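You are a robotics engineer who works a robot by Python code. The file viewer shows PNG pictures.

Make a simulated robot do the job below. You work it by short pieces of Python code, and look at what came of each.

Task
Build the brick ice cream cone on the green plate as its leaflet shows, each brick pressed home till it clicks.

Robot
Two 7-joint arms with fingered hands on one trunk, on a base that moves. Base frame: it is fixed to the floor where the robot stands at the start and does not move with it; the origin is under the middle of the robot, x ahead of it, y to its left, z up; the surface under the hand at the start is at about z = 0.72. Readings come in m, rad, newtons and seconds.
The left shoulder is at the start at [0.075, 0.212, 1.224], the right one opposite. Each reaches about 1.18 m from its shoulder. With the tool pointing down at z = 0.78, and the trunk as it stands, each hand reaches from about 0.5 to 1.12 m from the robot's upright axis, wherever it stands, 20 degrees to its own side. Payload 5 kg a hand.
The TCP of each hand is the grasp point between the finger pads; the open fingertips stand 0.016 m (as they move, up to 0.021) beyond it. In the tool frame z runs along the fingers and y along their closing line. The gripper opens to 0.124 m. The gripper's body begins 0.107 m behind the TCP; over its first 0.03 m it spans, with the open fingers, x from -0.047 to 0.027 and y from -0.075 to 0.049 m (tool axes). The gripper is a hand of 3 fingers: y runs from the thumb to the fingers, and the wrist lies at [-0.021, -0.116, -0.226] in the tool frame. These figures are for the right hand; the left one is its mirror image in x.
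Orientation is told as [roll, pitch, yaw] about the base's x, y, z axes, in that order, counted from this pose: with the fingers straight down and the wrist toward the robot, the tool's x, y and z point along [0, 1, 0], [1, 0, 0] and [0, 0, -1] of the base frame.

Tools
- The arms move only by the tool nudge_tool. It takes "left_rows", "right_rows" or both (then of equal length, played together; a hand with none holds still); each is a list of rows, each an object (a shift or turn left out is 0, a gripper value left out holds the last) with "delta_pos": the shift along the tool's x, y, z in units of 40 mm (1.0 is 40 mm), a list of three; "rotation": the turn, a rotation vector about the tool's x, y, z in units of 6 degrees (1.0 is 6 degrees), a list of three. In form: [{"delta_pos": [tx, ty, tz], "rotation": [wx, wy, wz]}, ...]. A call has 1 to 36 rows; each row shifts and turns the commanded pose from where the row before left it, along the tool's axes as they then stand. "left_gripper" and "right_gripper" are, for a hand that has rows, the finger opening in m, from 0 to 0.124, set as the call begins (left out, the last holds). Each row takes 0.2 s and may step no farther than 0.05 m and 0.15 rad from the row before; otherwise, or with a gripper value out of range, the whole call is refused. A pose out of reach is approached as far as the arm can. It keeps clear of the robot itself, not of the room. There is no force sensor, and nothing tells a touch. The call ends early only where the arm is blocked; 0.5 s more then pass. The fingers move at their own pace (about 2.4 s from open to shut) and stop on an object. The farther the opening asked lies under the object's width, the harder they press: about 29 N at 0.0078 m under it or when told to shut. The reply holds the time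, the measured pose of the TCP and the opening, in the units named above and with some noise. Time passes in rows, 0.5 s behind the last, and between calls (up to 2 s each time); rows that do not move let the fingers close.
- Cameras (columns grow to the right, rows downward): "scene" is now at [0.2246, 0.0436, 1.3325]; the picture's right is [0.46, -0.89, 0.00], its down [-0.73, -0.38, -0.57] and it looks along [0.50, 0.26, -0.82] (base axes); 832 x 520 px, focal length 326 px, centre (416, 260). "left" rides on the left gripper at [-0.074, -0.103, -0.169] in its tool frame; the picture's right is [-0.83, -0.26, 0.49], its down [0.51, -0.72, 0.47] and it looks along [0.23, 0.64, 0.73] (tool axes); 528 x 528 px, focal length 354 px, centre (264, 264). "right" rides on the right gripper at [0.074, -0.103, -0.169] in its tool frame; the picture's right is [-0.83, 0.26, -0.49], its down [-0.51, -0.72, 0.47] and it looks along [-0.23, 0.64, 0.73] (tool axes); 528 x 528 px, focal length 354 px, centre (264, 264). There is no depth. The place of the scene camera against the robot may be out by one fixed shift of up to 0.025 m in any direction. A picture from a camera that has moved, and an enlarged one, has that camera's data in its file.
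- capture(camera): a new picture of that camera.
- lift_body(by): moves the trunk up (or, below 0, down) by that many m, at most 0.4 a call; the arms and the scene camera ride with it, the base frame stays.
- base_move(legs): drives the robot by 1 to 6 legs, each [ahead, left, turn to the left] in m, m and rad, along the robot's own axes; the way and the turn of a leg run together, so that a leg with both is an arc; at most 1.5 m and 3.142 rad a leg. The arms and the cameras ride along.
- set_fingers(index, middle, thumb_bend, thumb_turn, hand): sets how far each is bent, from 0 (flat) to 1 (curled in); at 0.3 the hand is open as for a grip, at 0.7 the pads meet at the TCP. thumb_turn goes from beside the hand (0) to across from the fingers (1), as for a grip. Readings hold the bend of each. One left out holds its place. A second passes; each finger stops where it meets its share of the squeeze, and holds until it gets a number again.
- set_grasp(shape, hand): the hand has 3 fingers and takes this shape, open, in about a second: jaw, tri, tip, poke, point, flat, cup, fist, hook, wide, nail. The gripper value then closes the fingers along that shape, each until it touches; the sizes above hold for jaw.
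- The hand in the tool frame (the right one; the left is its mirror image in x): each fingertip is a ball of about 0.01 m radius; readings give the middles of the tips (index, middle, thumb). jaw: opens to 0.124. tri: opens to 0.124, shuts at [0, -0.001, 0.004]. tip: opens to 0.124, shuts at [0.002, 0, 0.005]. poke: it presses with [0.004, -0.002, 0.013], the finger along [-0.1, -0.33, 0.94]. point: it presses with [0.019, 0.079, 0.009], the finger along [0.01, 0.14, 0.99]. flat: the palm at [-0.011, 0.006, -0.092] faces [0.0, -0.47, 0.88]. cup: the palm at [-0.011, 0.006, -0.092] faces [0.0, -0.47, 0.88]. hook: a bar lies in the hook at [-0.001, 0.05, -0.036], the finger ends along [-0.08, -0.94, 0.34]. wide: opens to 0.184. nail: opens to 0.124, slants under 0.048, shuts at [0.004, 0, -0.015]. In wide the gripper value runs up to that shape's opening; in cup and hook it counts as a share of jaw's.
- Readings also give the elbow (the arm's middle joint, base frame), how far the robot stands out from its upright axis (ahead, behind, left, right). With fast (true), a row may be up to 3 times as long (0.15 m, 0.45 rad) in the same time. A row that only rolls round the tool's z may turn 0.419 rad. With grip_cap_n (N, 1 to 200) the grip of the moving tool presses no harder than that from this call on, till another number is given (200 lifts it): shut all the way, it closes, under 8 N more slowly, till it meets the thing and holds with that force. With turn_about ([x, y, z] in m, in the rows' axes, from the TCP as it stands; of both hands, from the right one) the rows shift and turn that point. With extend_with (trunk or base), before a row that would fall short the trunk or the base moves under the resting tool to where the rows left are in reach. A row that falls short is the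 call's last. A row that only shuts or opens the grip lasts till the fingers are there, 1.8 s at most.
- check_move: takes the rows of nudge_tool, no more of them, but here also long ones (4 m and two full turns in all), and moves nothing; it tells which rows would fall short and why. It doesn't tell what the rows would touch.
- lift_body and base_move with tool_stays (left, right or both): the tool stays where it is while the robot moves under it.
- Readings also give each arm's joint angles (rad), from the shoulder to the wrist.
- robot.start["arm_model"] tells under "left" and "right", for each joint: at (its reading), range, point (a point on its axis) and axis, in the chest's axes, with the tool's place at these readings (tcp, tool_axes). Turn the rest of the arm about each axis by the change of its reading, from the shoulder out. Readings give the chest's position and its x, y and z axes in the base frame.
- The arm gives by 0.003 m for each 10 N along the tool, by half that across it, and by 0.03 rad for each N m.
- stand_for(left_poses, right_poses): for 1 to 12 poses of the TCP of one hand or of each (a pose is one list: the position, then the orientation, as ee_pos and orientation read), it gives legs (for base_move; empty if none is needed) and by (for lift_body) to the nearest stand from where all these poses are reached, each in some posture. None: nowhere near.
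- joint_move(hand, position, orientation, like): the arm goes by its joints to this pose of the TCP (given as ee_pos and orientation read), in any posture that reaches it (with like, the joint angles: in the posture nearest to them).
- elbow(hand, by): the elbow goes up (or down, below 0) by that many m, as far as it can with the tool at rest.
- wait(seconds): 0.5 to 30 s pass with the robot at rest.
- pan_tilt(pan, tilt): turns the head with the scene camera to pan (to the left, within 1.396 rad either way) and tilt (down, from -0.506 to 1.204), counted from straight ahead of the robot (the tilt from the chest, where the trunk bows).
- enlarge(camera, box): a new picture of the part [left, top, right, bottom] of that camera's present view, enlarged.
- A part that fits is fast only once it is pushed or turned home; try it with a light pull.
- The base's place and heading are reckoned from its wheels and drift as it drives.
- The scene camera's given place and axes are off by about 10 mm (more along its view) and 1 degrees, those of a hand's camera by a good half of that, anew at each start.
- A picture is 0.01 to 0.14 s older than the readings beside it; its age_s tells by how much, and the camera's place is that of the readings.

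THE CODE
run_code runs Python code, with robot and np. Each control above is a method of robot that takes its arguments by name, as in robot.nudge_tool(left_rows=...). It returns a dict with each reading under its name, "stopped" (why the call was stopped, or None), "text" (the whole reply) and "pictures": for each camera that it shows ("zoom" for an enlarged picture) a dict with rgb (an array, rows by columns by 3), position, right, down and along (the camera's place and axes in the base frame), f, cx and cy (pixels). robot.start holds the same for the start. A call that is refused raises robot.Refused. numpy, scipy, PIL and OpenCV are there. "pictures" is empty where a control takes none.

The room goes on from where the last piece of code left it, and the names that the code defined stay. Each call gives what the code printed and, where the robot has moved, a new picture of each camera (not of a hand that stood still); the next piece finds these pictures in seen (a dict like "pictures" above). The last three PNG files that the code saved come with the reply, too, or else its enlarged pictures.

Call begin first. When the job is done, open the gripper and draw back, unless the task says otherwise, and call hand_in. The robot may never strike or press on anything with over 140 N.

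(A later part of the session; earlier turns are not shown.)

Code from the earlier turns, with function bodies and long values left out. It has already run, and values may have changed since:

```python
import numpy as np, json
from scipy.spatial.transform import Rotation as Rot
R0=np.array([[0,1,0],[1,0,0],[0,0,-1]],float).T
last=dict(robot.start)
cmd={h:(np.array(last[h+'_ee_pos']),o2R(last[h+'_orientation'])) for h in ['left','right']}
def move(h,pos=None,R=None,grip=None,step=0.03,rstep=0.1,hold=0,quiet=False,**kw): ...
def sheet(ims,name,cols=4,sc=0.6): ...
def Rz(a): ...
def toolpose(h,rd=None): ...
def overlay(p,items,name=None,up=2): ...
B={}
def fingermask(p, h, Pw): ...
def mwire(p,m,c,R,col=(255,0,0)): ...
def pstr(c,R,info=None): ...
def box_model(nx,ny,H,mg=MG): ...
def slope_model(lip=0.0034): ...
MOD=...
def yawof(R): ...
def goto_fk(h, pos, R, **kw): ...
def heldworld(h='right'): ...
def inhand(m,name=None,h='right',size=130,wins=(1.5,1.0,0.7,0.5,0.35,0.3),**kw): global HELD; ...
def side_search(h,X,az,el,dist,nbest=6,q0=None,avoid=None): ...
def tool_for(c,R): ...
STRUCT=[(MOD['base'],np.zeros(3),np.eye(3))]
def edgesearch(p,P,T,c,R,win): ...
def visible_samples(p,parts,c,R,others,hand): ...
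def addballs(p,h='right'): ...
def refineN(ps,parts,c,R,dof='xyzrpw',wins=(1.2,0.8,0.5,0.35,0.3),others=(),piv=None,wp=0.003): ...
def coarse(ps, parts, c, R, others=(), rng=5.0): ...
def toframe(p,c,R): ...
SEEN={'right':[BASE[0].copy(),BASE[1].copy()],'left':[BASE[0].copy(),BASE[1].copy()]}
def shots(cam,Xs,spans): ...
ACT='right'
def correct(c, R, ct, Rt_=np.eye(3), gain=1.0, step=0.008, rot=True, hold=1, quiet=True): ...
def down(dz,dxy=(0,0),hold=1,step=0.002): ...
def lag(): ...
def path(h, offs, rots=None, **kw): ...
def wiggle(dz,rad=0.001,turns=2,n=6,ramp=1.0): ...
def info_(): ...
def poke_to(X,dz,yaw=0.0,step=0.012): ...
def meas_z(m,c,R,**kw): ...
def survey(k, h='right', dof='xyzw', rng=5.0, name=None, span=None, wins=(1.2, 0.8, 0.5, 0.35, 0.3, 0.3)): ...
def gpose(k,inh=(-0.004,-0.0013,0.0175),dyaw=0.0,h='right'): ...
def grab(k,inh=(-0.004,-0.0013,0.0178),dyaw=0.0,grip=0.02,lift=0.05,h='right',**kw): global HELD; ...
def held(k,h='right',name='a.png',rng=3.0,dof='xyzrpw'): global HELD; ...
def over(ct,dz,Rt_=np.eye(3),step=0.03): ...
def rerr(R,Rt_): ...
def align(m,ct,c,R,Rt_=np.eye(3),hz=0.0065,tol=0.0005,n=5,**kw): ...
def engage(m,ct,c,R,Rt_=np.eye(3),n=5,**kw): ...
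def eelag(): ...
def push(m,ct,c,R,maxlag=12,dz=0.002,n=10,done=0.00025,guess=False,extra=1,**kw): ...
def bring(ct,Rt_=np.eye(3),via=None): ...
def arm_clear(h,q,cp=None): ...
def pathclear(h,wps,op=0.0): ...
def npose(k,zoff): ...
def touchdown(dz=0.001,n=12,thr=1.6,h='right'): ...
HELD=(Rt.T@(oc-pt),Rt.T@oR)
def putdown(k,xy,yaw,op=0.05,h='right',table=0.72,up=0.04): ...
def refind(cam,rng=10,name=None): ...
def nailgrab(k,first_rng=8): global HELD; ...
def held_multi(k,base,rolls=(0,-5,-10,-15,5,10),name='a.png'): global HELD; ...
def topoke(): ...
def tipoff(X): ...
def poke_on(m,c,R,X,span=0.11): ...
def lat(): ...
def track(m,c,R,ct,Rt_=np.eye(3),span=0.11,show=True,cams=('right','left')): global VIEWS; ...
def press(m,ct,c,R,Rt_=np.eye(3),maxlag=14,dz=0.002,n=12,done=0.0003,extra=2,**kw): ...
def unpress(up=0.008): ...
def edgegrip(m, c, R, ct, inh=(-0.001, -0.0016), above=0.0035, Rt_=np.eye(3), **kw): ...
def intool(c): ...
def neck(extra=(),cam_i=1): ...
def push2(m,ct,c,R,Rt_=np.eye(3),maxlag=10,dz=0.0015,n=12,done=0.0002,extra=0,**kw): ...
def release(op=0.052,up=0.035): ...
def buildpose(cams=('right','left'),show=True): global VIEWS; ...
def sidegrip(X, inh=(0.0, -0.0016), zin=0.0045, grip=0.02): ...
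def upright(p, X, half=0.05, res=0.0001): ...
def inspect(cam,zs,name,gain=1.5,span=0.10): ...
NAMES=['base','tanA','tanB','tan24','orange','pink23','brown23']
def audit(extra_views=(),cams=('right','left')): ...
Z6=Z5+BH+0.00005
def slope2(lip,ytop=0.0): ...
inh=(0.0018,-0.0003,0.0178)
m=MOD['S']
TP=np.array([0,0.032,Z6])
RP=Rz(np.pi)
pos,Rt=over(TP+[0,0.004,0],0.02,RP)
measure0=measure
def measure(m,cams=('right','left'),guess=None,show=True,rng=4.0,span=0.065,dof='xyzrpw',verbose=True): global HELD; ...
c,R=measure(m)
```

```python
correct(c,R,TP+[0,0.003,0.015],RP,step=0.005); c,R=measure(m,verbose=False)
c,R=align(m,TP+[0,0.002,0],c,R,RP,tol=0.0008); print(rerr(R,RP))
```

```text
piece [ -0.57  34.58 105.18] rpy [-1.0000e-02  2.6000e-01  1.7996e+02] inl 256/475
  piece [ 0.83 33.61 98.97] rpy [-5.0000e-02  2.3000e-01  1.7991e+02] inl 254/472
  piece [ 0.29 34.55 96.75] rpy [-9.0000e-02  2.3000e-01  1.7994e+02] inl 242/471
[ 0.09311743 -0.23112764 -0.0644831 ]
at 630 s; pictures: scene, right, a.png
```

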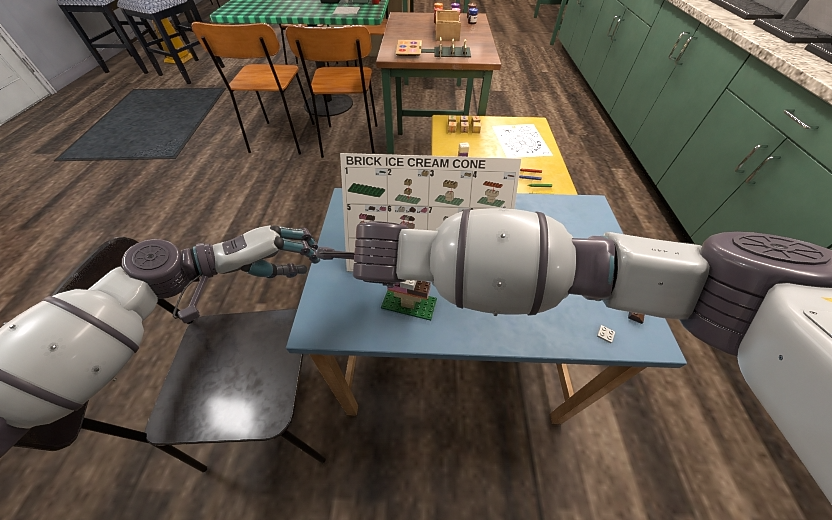

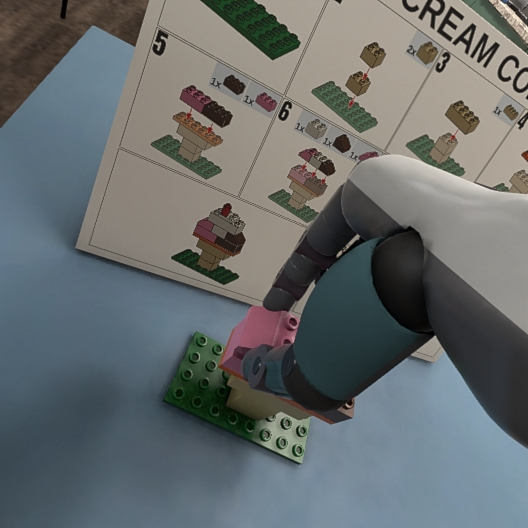

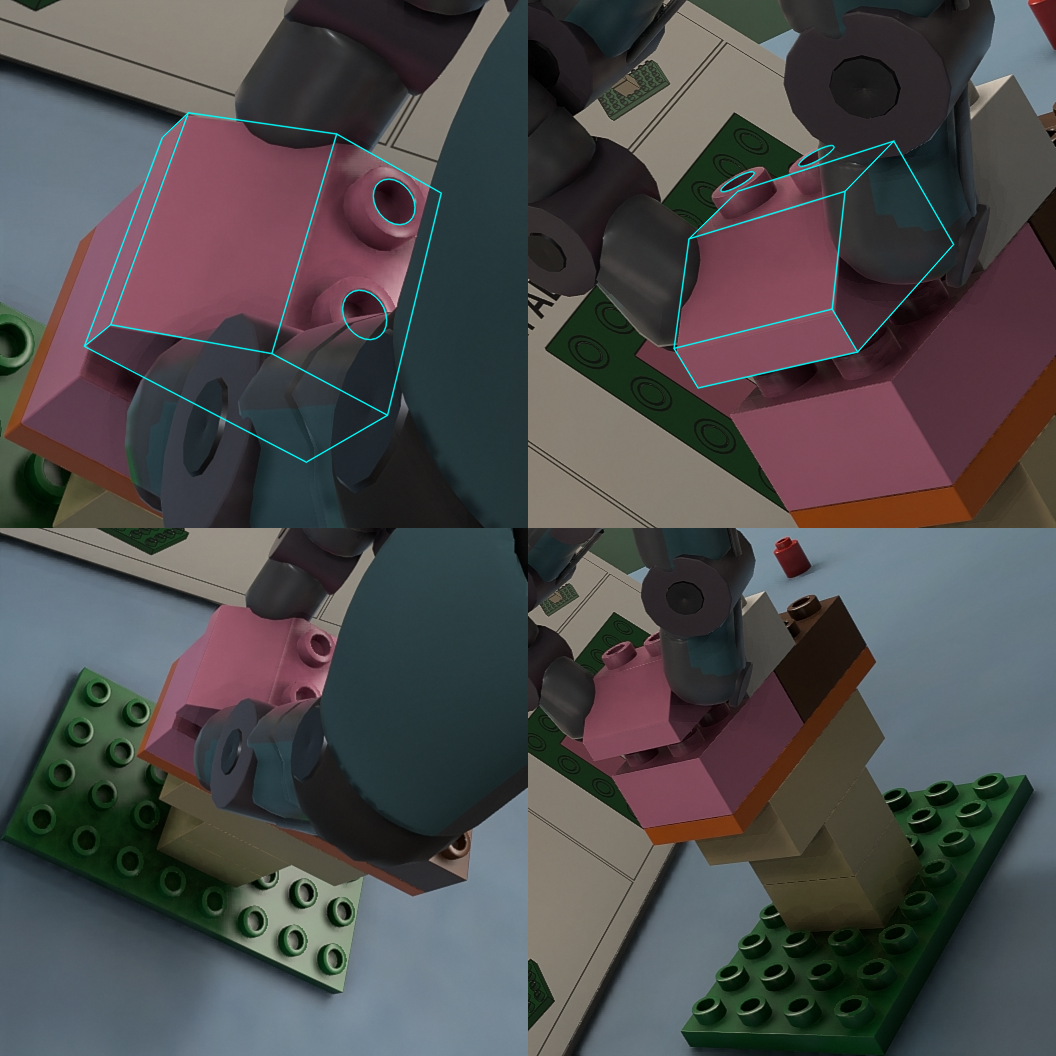

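```python
c,R=align(m,TP+[0,0.0002,0],c,R,RP,hz=0.006,tol=0.0005); c,R=engage(m,TP,c,R,RP); print((c-TP)*1000,rerr(R,RP),lat())
```

```text
piece [-0.77 32.93 95.94] rpy [-1.0000e-01  2.1000e-01  1.7981e+02] inl 272/473
  piece [ 0.2  31.82 95.58] rpy [-1.3000e-01  1.9000e-01  1.7977e+02] inl 276/473
lag [-0.59 -3.75  3.24]
  piece [-0.11 32.11 93.58] rpy [-7.0000e-02  2.5000e-01  1.7994e+02] inl 271/473
engaged
[-0.11159077  0.10727045  3.67702476] [ 0.06814783 -0.2535856  -0.06036021] [-1.1 -3.6  2.1]
at 632 s; pictures: scene, right, a.png
```

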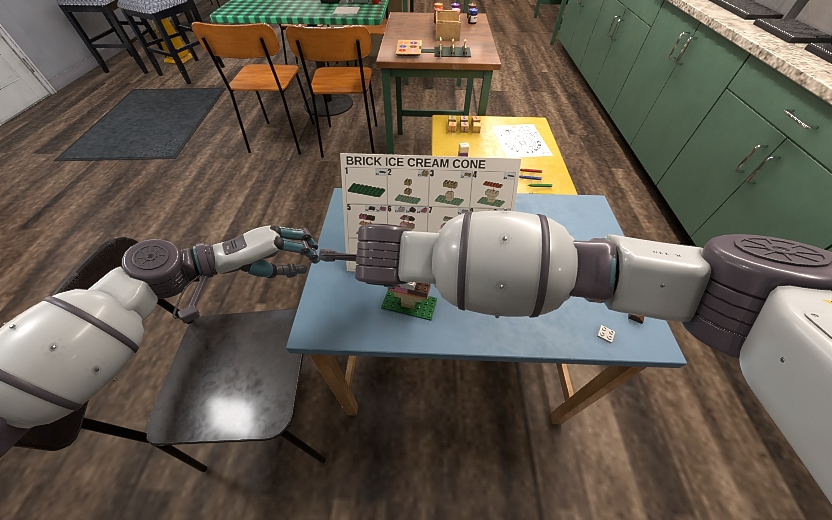

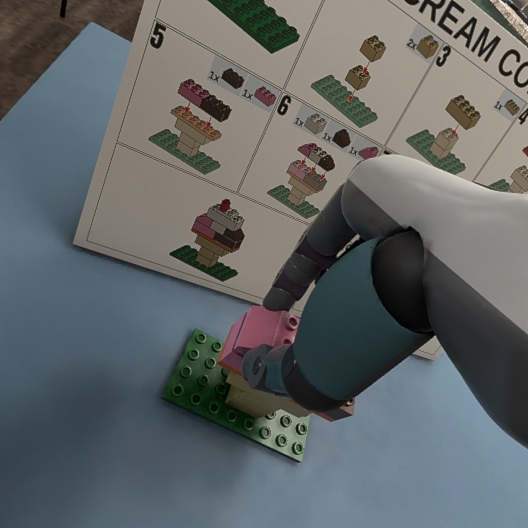

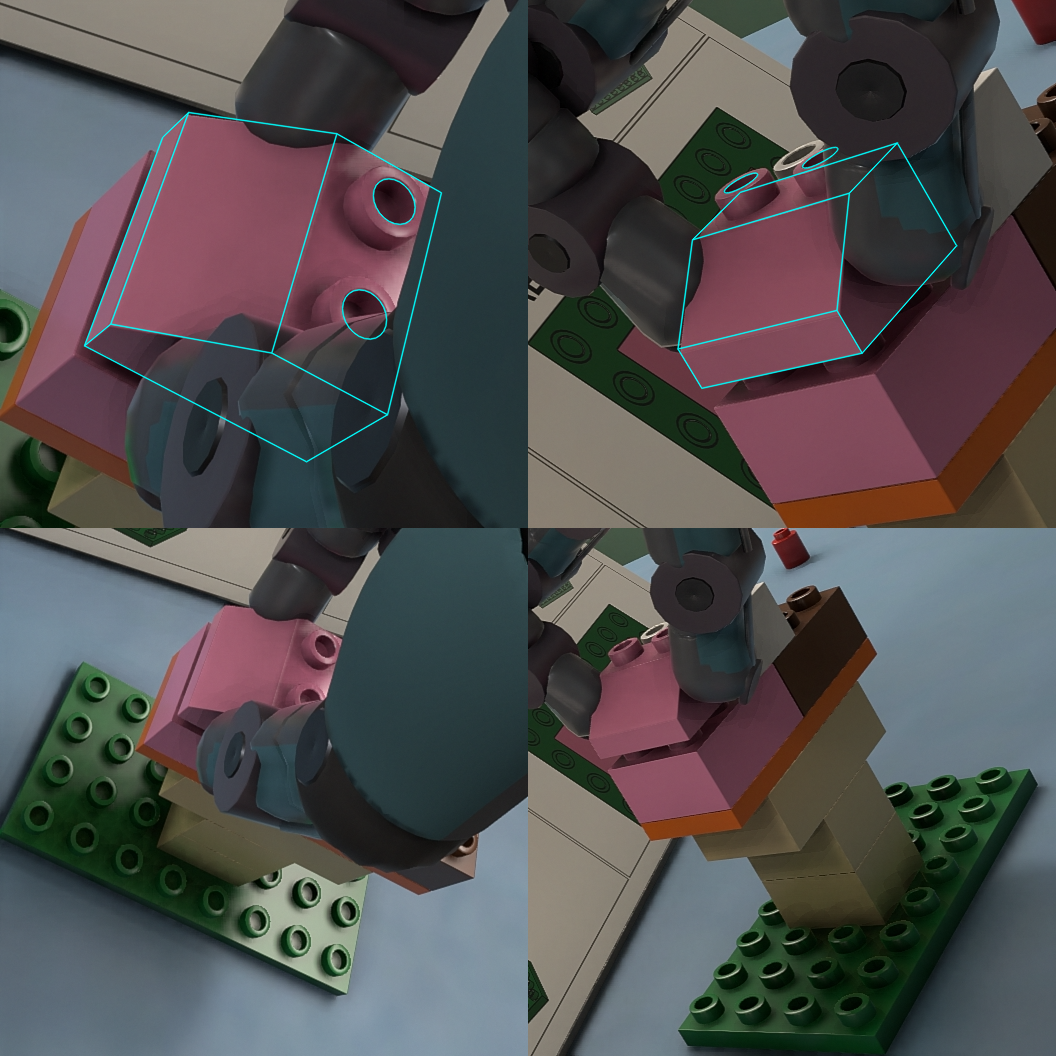

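```python
def push3(m,ct,c,R,Rt_=np.eye(3),maxlag=8,dz=0.0015,dxy=(0,0),n=4,done=0.00015,**kw):
    for i in range(n):
        if eelag()>maxlag: print('lag limit'); break
        down(dz,dxy if eelag()>3 else (0,0)); c,R=track(m,c,R,ct,Rt_,**kw); neck([(m,c,R)]); print('     in tool',intool(c))
        if last['stopped']: print(last['stopped']); break
        if c[2]-ct[2]<done and np.abs(rerr(R,Rt_)[:2]).max()<0.5: print('home'); break
    return c,R
c,R=push3(m,TP,c,R,RP,dxy=(0,-0.0003),n=5)
```

```text
d [-0.01  0.09  3.25] rot [ 0.08 -0.35  0.09] inl 247/472 | build [(1820, [-0.5, -0.2, -4.8]), (1841, [-0.3, -0.2, -4.1])] [480.4 444.1 720.8] | lag [-1.1 -3.6  3.2]
     neck: tilt [ 0.05 -0.07] dz 0.26 inl 606 1048
     in tool [-0.1 -1.4 17.6]
  d [-0.04  0.08  3.05] rot [-0.12 -0.33  0.05] inl 246/473 | build [(1716, [-0.6, -0.2, -4.7]), (1727, [-0.4, -0.2, -4.1])] [479.6 444.4 719.4] | lag [-1.6 -0.8  3. ]
     neck: tilt [-0.09 -0.09] dz 0.22 inl 605 1106
     in tool [-0.2 -1.5 17.4]
  d [-0.09  0.09  2.8 ] rot [ 0.44 -0.28  0.11] inl 248/472 | build [(1720, [-0.8, 0.1, -4.7]), (1724, [-0.5, -0.2, -4.2])] [478.1 445.1 718.6] | lag [-1.5 -0.6  4. ]
     neck: tilt [-0.19 -0.07] dz 0.24 inl 601 1074
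     in tool [-0.  -1.5 17.3]
  d [-0.21  0.15  2.63] rot [0.51 0.05 0.13] inl 246/471 | build [(1697, [-1.0, -0.3, -4.8]), (1522, [-0.7, -0.2, -4.2])] [480.3 443.4 719.2] | lag [-2.3 -2.7  6.4]
     neck: tilt [-0.41 -0.16] dz 0.21 inl 596 1073
     in tool [ 0.  -1.5 17. ]
  d [-0.19  0.15  0.21] rot [-1.24 -0.13  0.27] inl 240/476 | build [(1614, [-0.8, -0.2, -4.7]), (1476, [-0.5, -0.2, -4.2])] [479.4 444.5 719.5] | lag [-1.  -1.7  4. ]
     neck: tilt [-0.42  0.24] dz -0.05 inl 594 1073
     in tool [ 0.  -1.6 17.4]
at 634 s; pictures: scene, right, a.png
```

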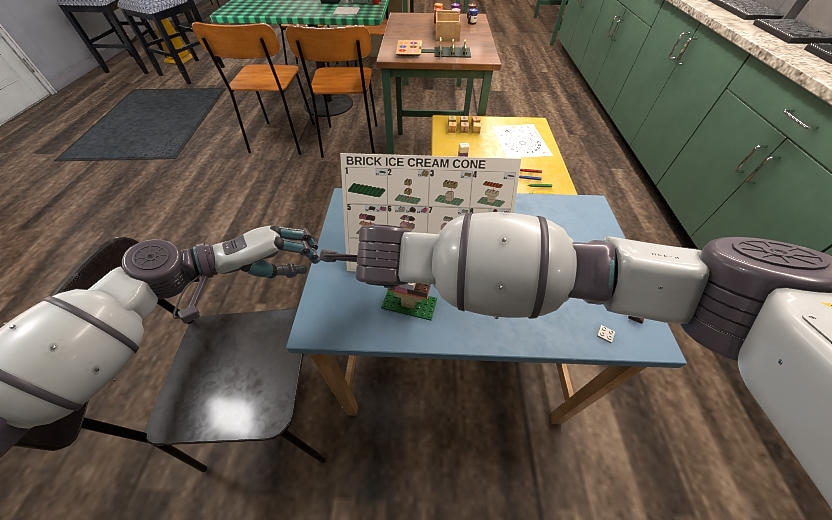

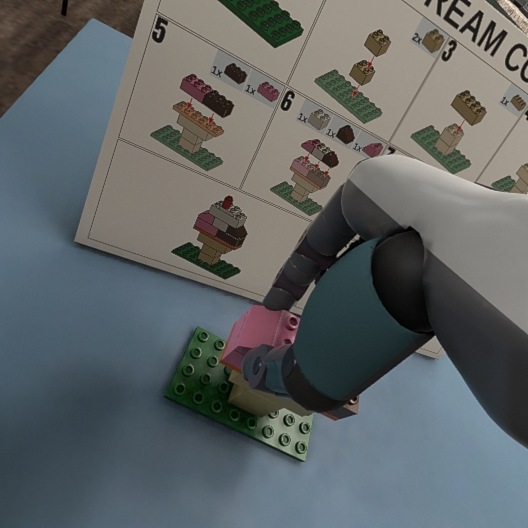

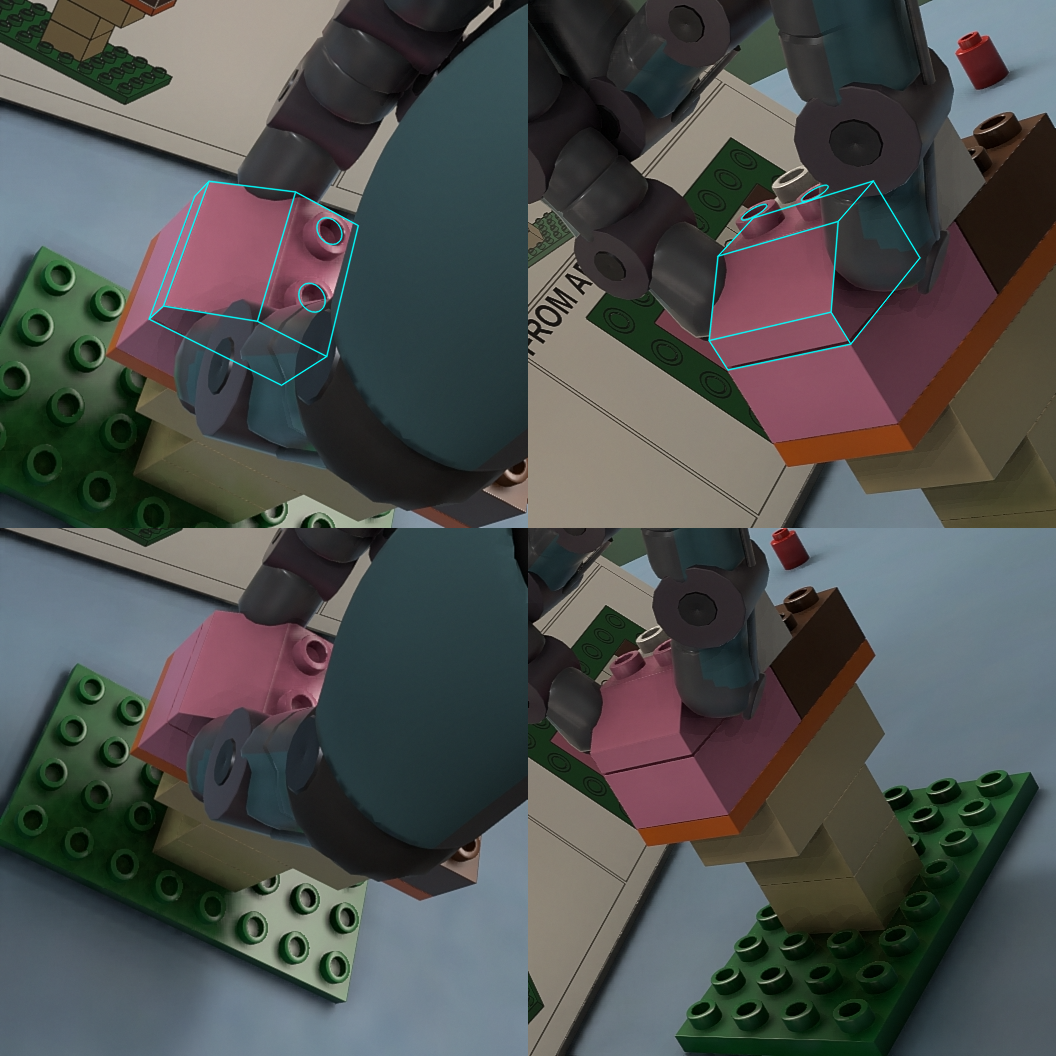

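```python
c,R=push3(m,TP,c,R,RP,dxy=(0,-0.0002),n=4,dz=0.001,maxlag=7.5)
```

```text
d [-0.32  0.25  0.06] rot [-0.8  -0.03  0.26] inl 253/478 | build [(1651, [-0.8, -0.1, -4.7]), (1480, [-0.5, -0.2, -4.2])] [479.  444.6 719.2] | lag [-1.1 -1.5  4.6]
     neck: tilt [-0.41 -0.21] dz 0.23 inl 612 959
     in tool [ 0.2 -1.6 17.2]
  d [-0.2   0.46  0.06] rot [ 0.66 -0.22  0.78] inl 244/476 | build [(1625, [-0.9, -0.2, -4.8]), (1462, [-0.6, -0.1, -4.2])] [479.3 443.1 719.3] | lag [-1.8 -0.9  6.8]
     neck: tilt [-0.34 -0.07] dz 0.15 inl 598 965
     in tool [ 0.3 -1.6 16.9]
  d [-0.16  0.42  0.  ] rot [ 0.66 -0.24  0.82] inl 238/476 | build [(1672, [-0.9, -0.1, -4.8]), (1511, [-0.5, -0.1, -4.2])] [479.  443.1 719. ] | lag [-1.8 -0.6  7.8]
     neck: tilt [-0.34  0.31] dz -0.10 inl 621 1042
     in tool [ 0.2 -1.5 16.9]
lag limit
at 636 s; pictures: scene, a.png
```

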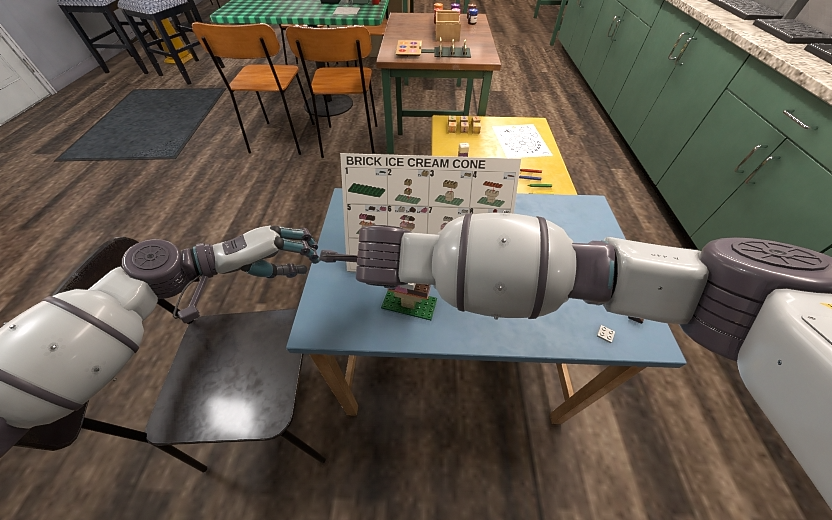

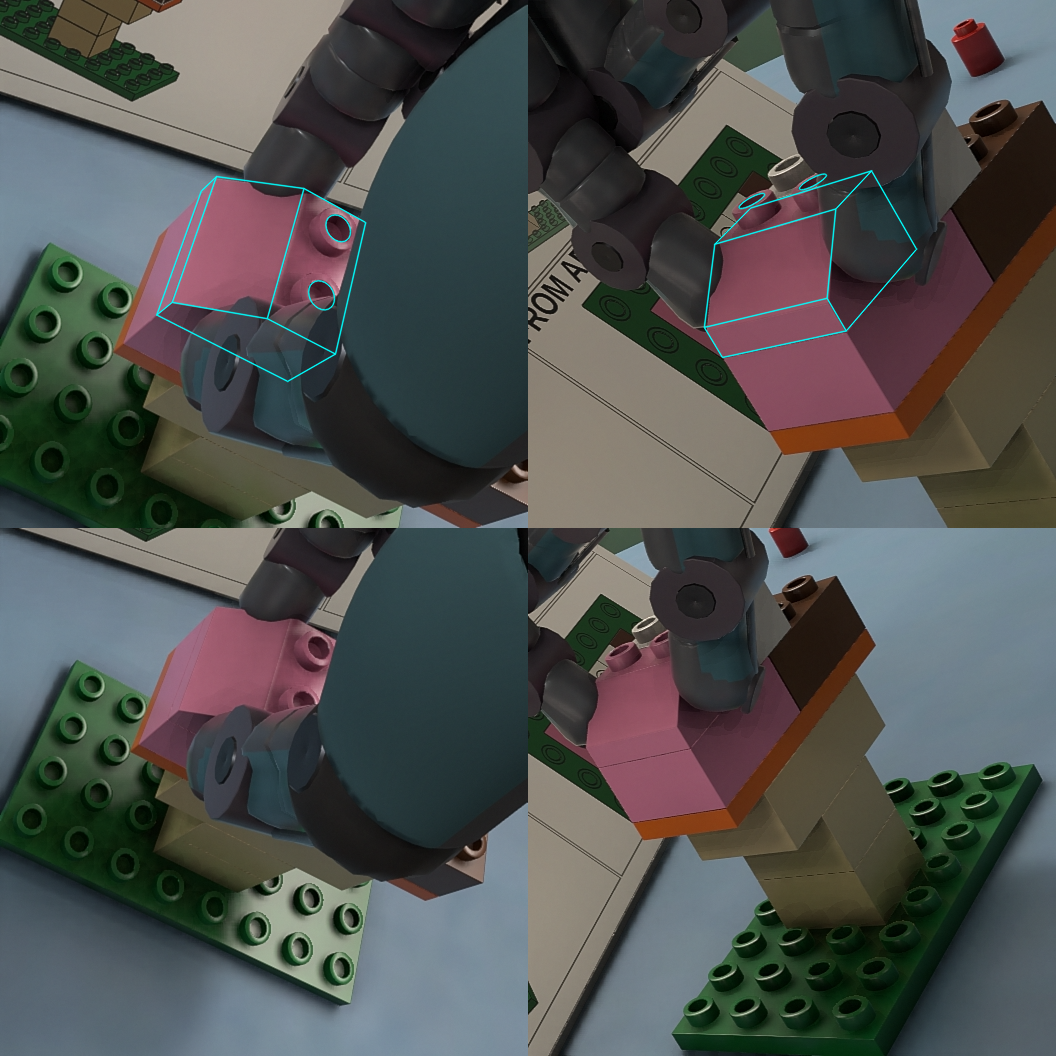

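```python
down(-0.003,(0,0.0007)); release(op=0.05,up=0.04); STRUCT.append((m,TP,RP)); NAMES.append('pinkS'); refind('right'); _=audit()
inspect('left',[[0,0,0.035],[0,0.01,0.09]],'b.png',span=0.11)
```

```text
right c [479.29 446.37 718.7 ] rpy [-0.77 -0.12 -4.58] inl 1690/3090 rms 0.072 sd [0.04 0.02 0.06 0.   0.   0.  ]
base     d [ 0.04  0.09 -0.08] rot [ 0.29 -0.15  0.05] inl 2171/3064
tanA     d [ 0.11  0.06 -0.03] rot [ 0.5  -0.38  0.31] inl 781/888
tanB     d [-0.06  0.01 -0.1 ] rot [ 0.63 -0.14  0.15] inl 623/781
tan24    d [ 0.   -0.09 -0.19] rot [-0.04  0.35 -0.03] inl 817/1032
orange   d [ 0.09 -0.07  0.09] rot [-0.17 -0.2  -0.04] inl 1044/1295
pink23   d [ 0.07 -0.01 -0.08] rot [0.15 0.   0.15] inl 783/1012
brown23  d [ 0.83 -0.62 -0.1 ] rot [-1.26 -1.23 -1.8 ] inl 191/255
white22  d [-0.02 -0.03  0.05] rot [-0.5   0.06 -0.33] inl 476/743
pinkS    d [-0.04  0.12 -0.04] rot [ 0.37 -0.02  0.34] inl 771/1224
at 641 s; pictures: scene, right, b.png
```

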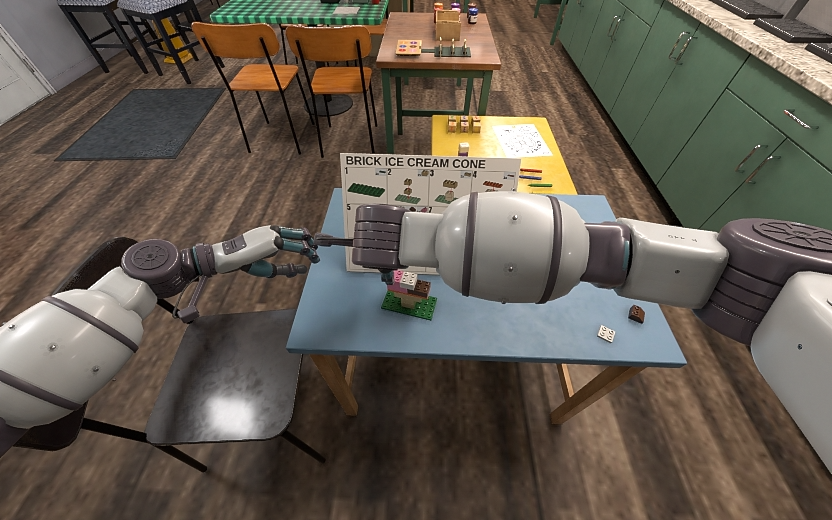

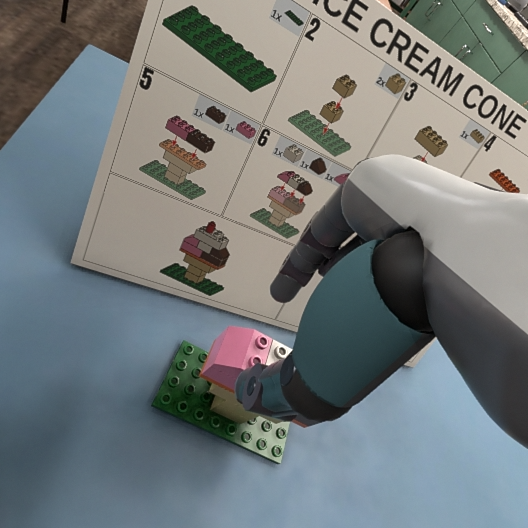

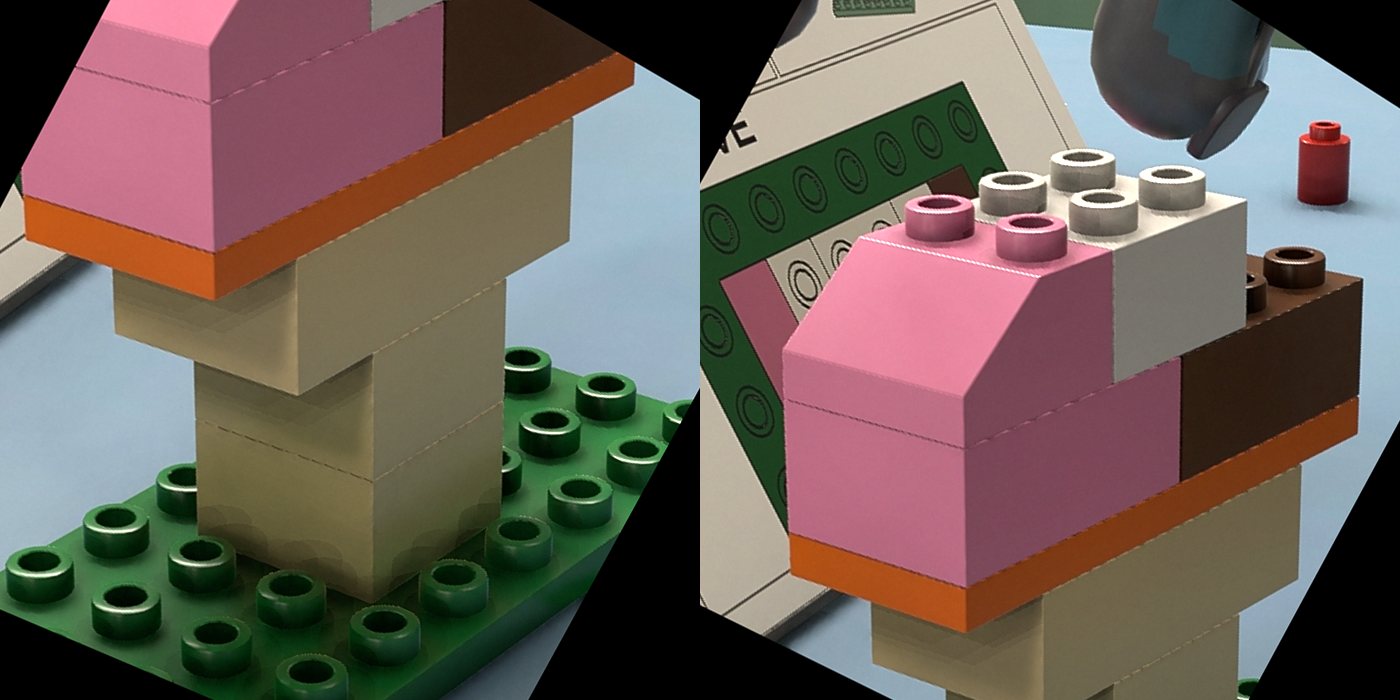

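```python
B['brownS']['pose']=(np.array([0.5537,-0.1035,0.7195]),Rz(np.radians(-19)))
inh=(0.0002,-0.0003,0.018); pos,Rt=gpose('brownS',inh); z=cmd['right'][0][2]+0.015
for p_,R_ in [(np.r_[cmd['right'][0][:2],z],cmd['right'][1]),(np.array([0.49,0.25,z]),Rt),(np.r_[pos[:2],z],Rt),(np.r_[pos[:2],0.78],Rt)]: move('right',p_,R_,quiet=True)
move('right',grip=0.046,hold=2); survey('brownS',rng=8,name='b.png')
pos,Rt=gpose('brownS',inh); goto_fk('right',pos+[0,0,0.022],Rt,step=0.01,hold=1); survey('brownS',rng=5)
grab('brownS',inh,grip=0.018,lift=0.05)
```

```text
right t=648.8 pos [ 0.5527 -0.1034  0.7802] ori(deg) [  0.17  -0.17 -18.79] open 0.0459 | err mm [-1.2  0.4  0.2] deg [ 0.11 -0.22  0.21] stopped None
brownS c [ 552.91 -101.98  718.68] rpy [  0.   0. -19.] inl 238/297 rms 0.061 sd [0.08 0.1  0.22 0.03]
right t=649.8 pos [ 0.5544 -0.1026  0.7601] ori(deg) [  0.     0.29 -19.25] open 0.0459 | err mm [-0.7 -0.2  1.1] deg [0.2  0.03 0.02] stopped None
brownS c [ 553.7  -102.5   719.39] rpy [  0.     0.   -19.13] inl 218/284 rms 0.069 sd [0.1  0.12 0.24 0.04]
brownS c [ 552.76 -101.81  717.26] rpy [  0.     0.   -19.04] inl 191/310 rms 0.071 sd [0.13 0.16 0.28 0.04]
brownS c [ 553.75 -101.73  717.89] rpy [  0.     0.   -18.95] inl 182/322 rms 0.065 sd [0.11 0.14 0.23 0.03]
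before closing, in tool [-0.2 -0.8 17.8]
0.0275 [[0.0035, 0.0238, 0.005], [-0.0111, -0.0022, -0.0708], [0.0001, -0.0217, 0.0028]]
in hand c [ 1.57  0.82 17.3 ] rpy [1.35 1.31 2.47] inl 168/269 rms 0.049 sd [0.11 0.11 0.2  0.03 0.06 0.03]
at 655 s; pictures: scene, right, b.png, a.png
```

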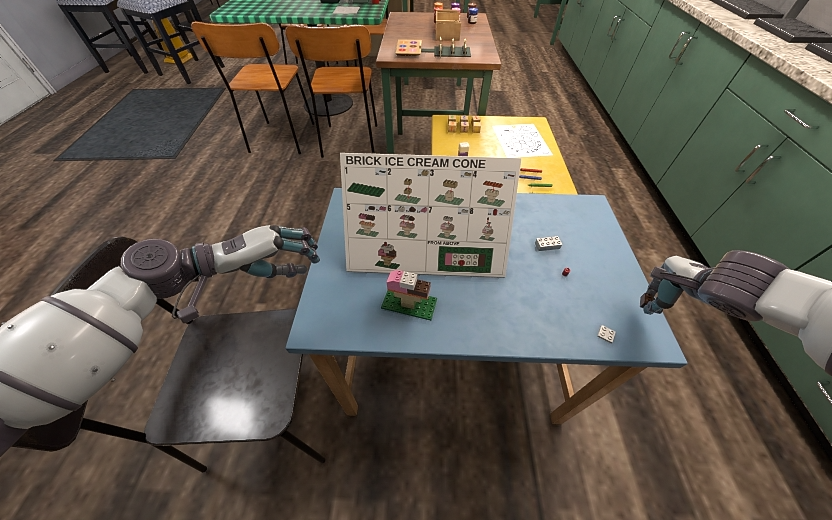

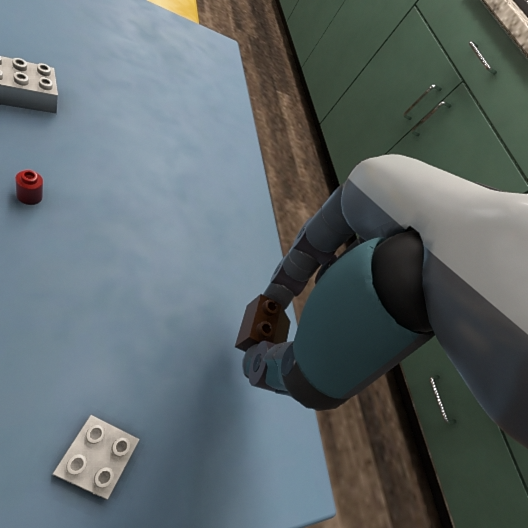

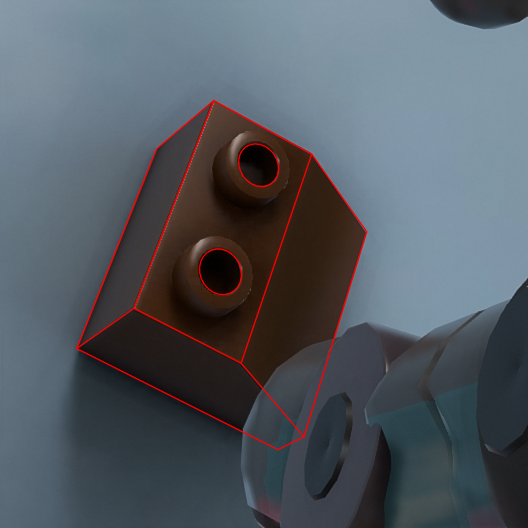

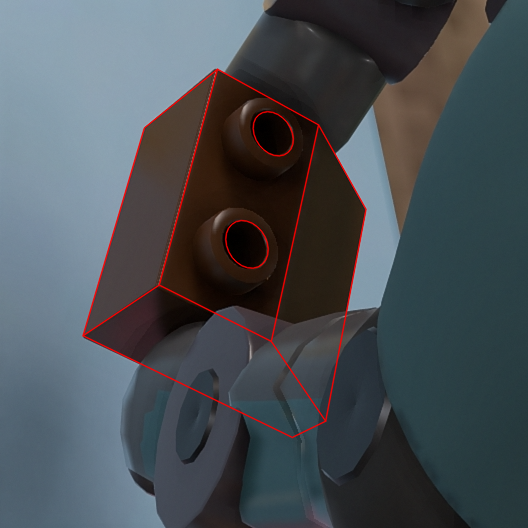

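```python
TB=np.array([0,-0.032,Z6]); I3=np.eye(3)
move('right',np.r_[cmd['right'][0][:2],0.83],quiet=True); move('right',[0.50,0.15,0.88],[0,0,-6],hold=1); held('brownS')
pos,Rt=over(TB+[0,-0.004,0],0.02,I3)
move('right',np.r_[pos[:2],0.885],Rt,quiet=True); goto_fk('right',pos+[0,0,0.008],Rt,step=0.01,hold=1)
c,R=measure(m,rng=6)
```

```text
right t=658.6 pos [0.498  0.1479 0.8793] ori(deg) [ 0.    0.06 -5.73] open 0.0275 | err mm [-2.  -2.1 -0.7] deg [0.01 0.06 0.27] stopped None
in hand c [ 2.7   0.57 16.85] rpy [ 0.83  0.56 -0.42] inl 165/266 rms 0.046 sd [0.11 0.08 0.19 0.03 0.03 0.02]
right t=662.3 pos [0.4744 0.4083 0.8543] ori(deg) [-1.55 -0.69 -4.01] open 0.0275 | err mm [-3.9 -1.1  0.8] deg [ 0.29 -0.14  0.29] stopped None
  right build c [480.45 443.23 718.17] rpy [-0.9  -0.14 -4.63] inl 1384/2604 rms 0.069 sd [0.03 0.02 0.06 0.   0.   0.  ]
  left build c [480.61 444.14 722.22] rpy [-0.45 -0.16 -4.02] inl 1334/3114 rms 0.077 sd [0.05 0.07 0.03 0.01 0.01 0.01]
  piece [ -0.93 -36.13 119.06] rpy [-0.26  0.08  0.61] inl 349/487
  in hand c [ 2.52  0.11 16.31] rpy [ 0.47  0.75 -0.03]
at 662 s; pictures: scene, right, a.png
```

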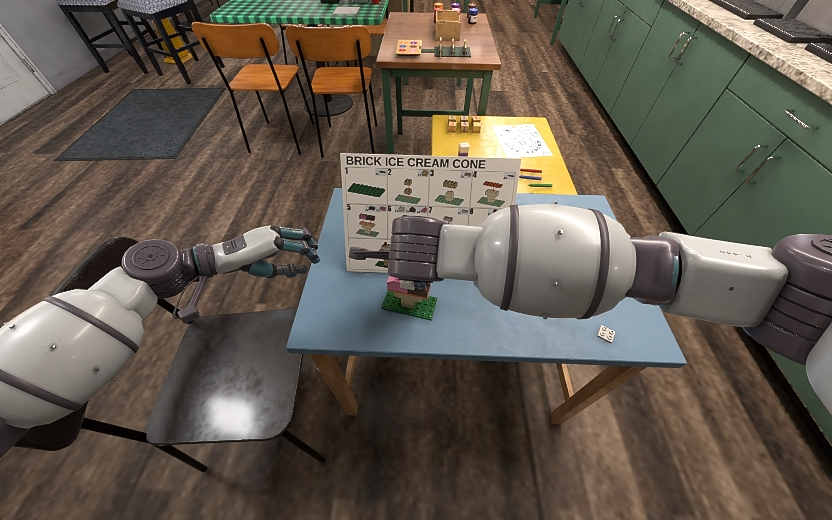

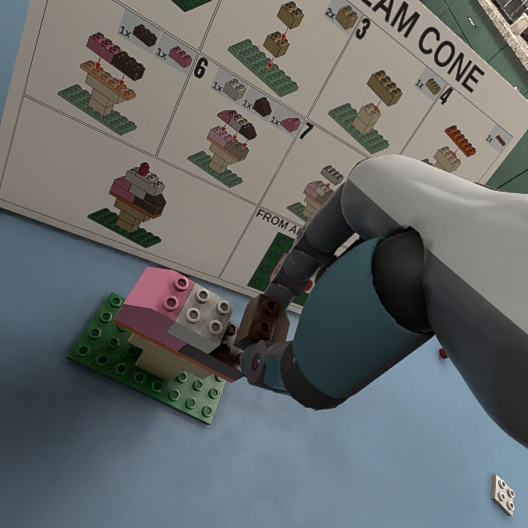

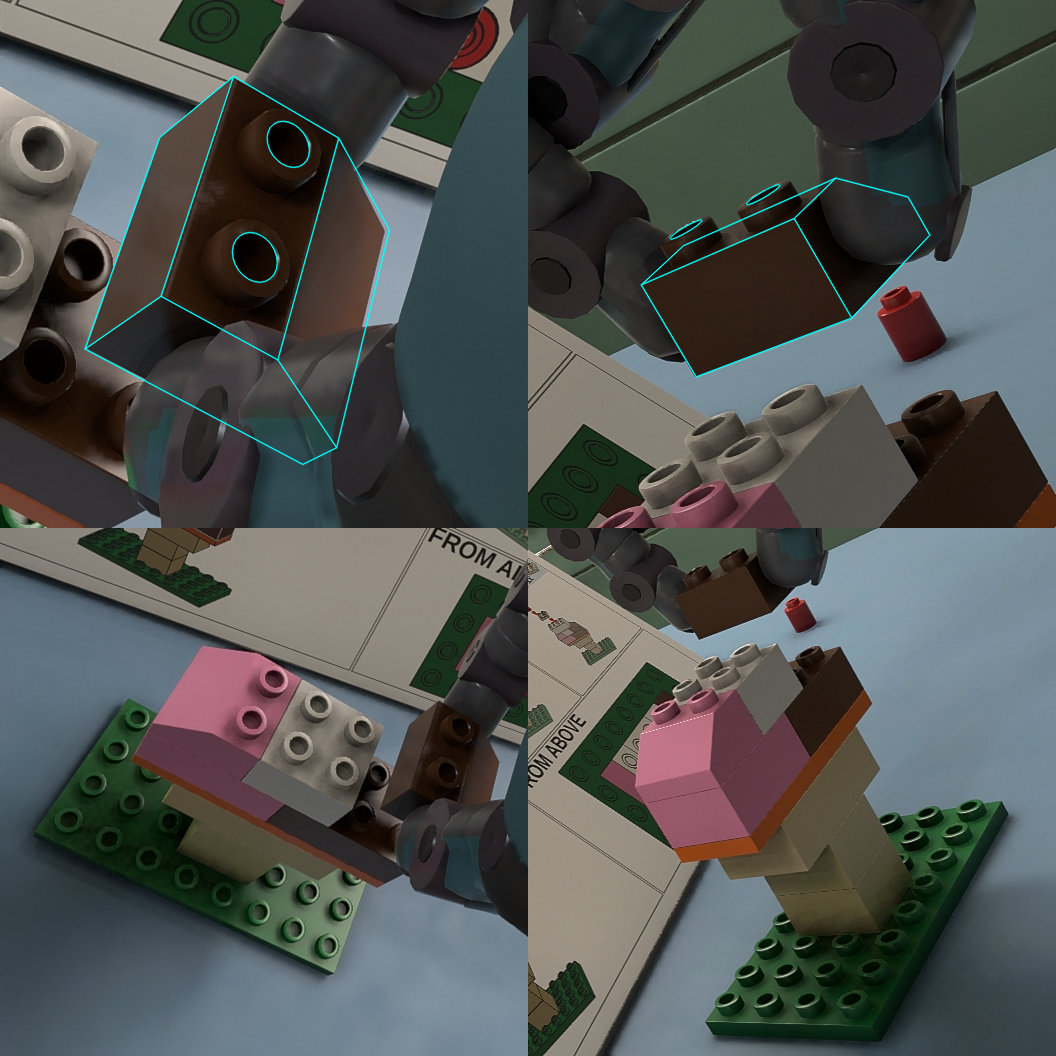

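```python
correct(c,R,TB+[0,-0.003,0.015],I3,step=0.005); c,R=measure(m,verbose=False)
c,R=align(m,TB+[0,-0.002,0],c,R,tol=0.0008)
c,R=align(m,TB+[0,-0.0002,0],c,R,hz=0.006,tol=0.0005); c,R=engage(m,TB,c,R); print((c-TB)*1000,rerr(R,I3),lat())
```

```text
piece [  1.36 -35.91 105.15] rpy [-0.16  0.16  0.17] inl 297/449
  piece [-9.000e-02 -3.399e+01  9.878e+01] rpy [0.81 0.18 0.3 ] inl 260/411
  piece [-5.000e-02 -3.429e+01  9.651e+01] rpy [ 0.45  0.05 -0.05] inl 250/405
  piece [ -0.44 -32.83  95.02] rpy [ 0.4   0.03 -0.13] inl 244/397
  piece [  0.7  -32.06  96.14] rpy [ 0.4   0.02 -0.14] inl 247/368
  piece [  0.59 -32.02  96.02] rpy [ 0.45  0.12 -0.18] inl 233/366
  piece [ -0.62 -31.35  95.92] rpy [ 0.43 -0.   -0.34] inl 251/390
  piece [ -0.16 -33.07  95.96] rpy [0.05 0.26 1.62] inl 258/399
lag [-0.62 -2.45  1.46]
  piece [  0.86 -32.64  94.14] rpy [0.78 0.18 1.76] inl 235/391
lag [ 0.52 -2.19  2.82]
  piece [  0.43 -31.89  94.03] rpy [0.16 0.37 1.8 ] inl 219/388
lag [ 0.4  -2.08  2.48]
  piece [  0.29 -31.78  93.98] rpy [0.13 0.42 0.63] inl 217/387
lag [ 0.94 -3.03  2.47]
  piece [ -0.43 -31.66  93.17] rpy [ 0.4  -0.16 -0.97] inl 219/375
lag [-0.51 -2.65  2.07]
  piece [ -0.31 -31.77  92.83] rpy [ 0.17 -0.29 -0.91] inl 228/369
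[-0.31349592  0.22841327  2.92860632] [ 0.17169952 -0.29464105 -0.90684689] [-1.4 -1.6  3. ]
at 670 s; pictures: scene, right, a.png
```

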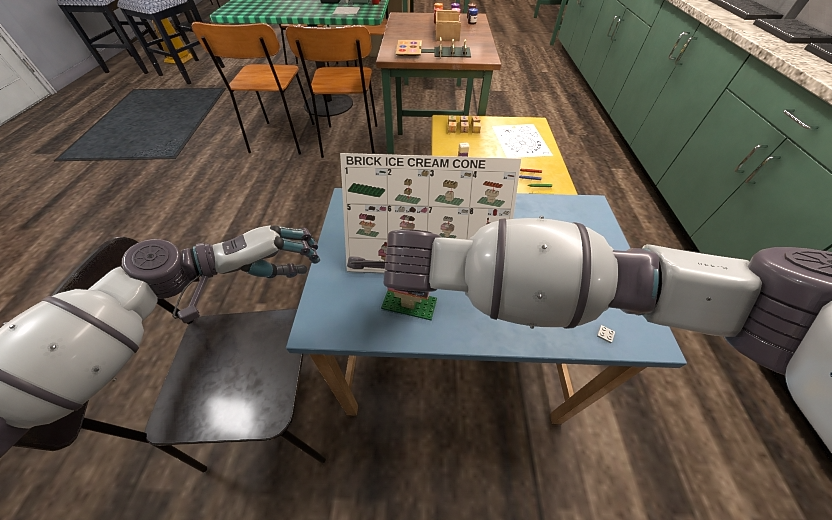

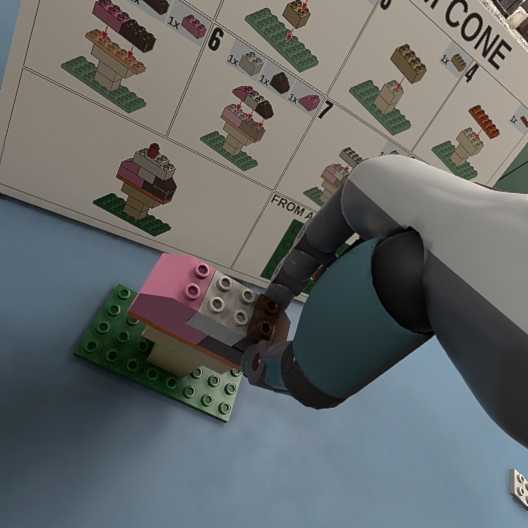

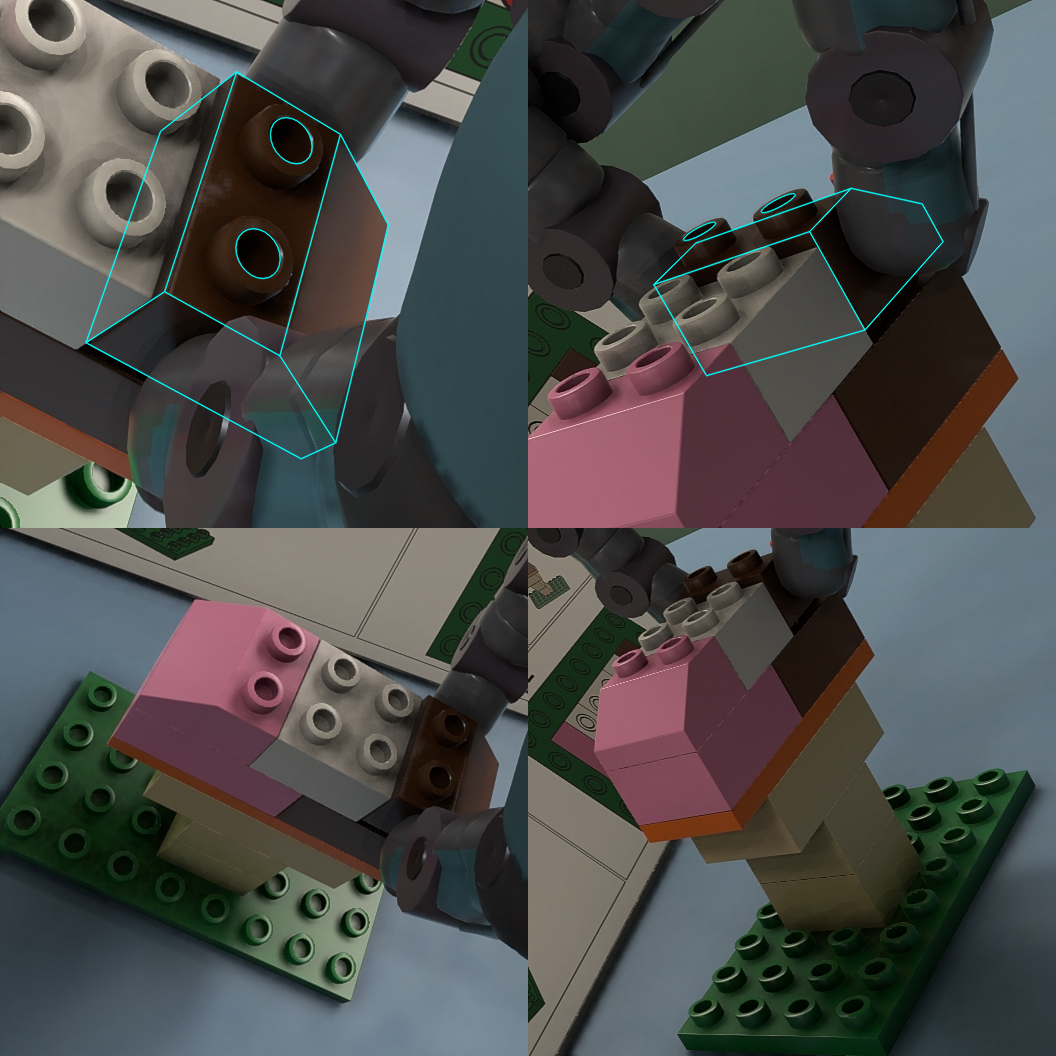

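```python
c,R=push3(m,TB,c,R,I3,dxy=(0,0.0002),n=6,dz=0.0013,maxlag=7.5)
```

```text
d [-0.38  0.26  2.78] rot [ 0.1  -0.25 -1.  ] inl 236/368 | build [(2217, [-0.4, -0.1, -3.9]), (1964, [-0.2, -0.3, -3.2])] [479.5 444.2 718.2] | lag [-1.4 -1.6  4.2]
     neck: tilt [ 0.11 -0.26] dz 0.34 inl 588 1290
     in tool [ 2.5  0.3 16.6]
  d [-0.41  0.29  2.6 ] rot [-0.34 -0.38 -0.95] inl 228/364 | build [(2158, [-0.4, -0.1, -4.0]), (1907, [-0.2, -0.3, -3.3])] [479.  443.2 717.3] | lag [-1.6 -1.8  5.1]
     neck: tilt [ 0.17 -0.28] dz 0.31 inl 627 1266
     in tool [ 2.4  0.2 16.4]
  d [-0.39  0.27  2.25] rot [-0.72 -0.49 -0.9 ] inl 238/359 | build [(2183, [-0.4, -0.2, -3.9]), (1929, [-0.2, -0.3, -3.3])] [479.2 444.4 718.2] | lag [-1.6 -2.4  6.3]
     neck: tilt [ 0.2  -0.24] dz 0.39 inl 613 1220
     in tool [ 2.3  0.3 16.3]
  d [-0.41  0.39  1.08] rot [-0.95 -0.58 -0.65] inl 227/348 | build [(2176, [-0.3, -0.3, -3.9]), (1890, [-0.2, -0.2, -3.3])] [481.1 444.4 718.3] | lag [-1.3 -2.5  5.8]
     neck: tilt [ 0.21 -0.29] dz 0.31 inl 594 1237
     in tool [ 2.5  0.2 16.1]
  d [-0.32  0.31  0.35] rot [-0.75 -0.47 -0.61] inl 242/353 | build [(2221, [-0.3, -0.2, -3.9]), (1946, [-0.2, -0.3, -3.2])] [479.6 445.  718.5] | lag [-1.3 -2.4  7. ]
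     neck: tilt [ 0.2  -0.27] dz 0.32 inl 631 1274
     in tool [ 2.1  0.3 16.1]
  d [-0.28  0.34  0.17] rot [-0.52 -0.16 -0.49] inl 250/359 | build [(2182, [-0.4, -0.3, -3.9]), (1959, [-0.2, -0.3, -3.3])] [478.9 445.3 719.7] | lag [-1.3 -2.4  8. ]
     neck: tilt [ 0.21 -0.3 ] dz 0.28 inl 616 1277
     in tool [ 2.   0.3 16.1]
at 673 s; pictures: scene, right, a.png
```

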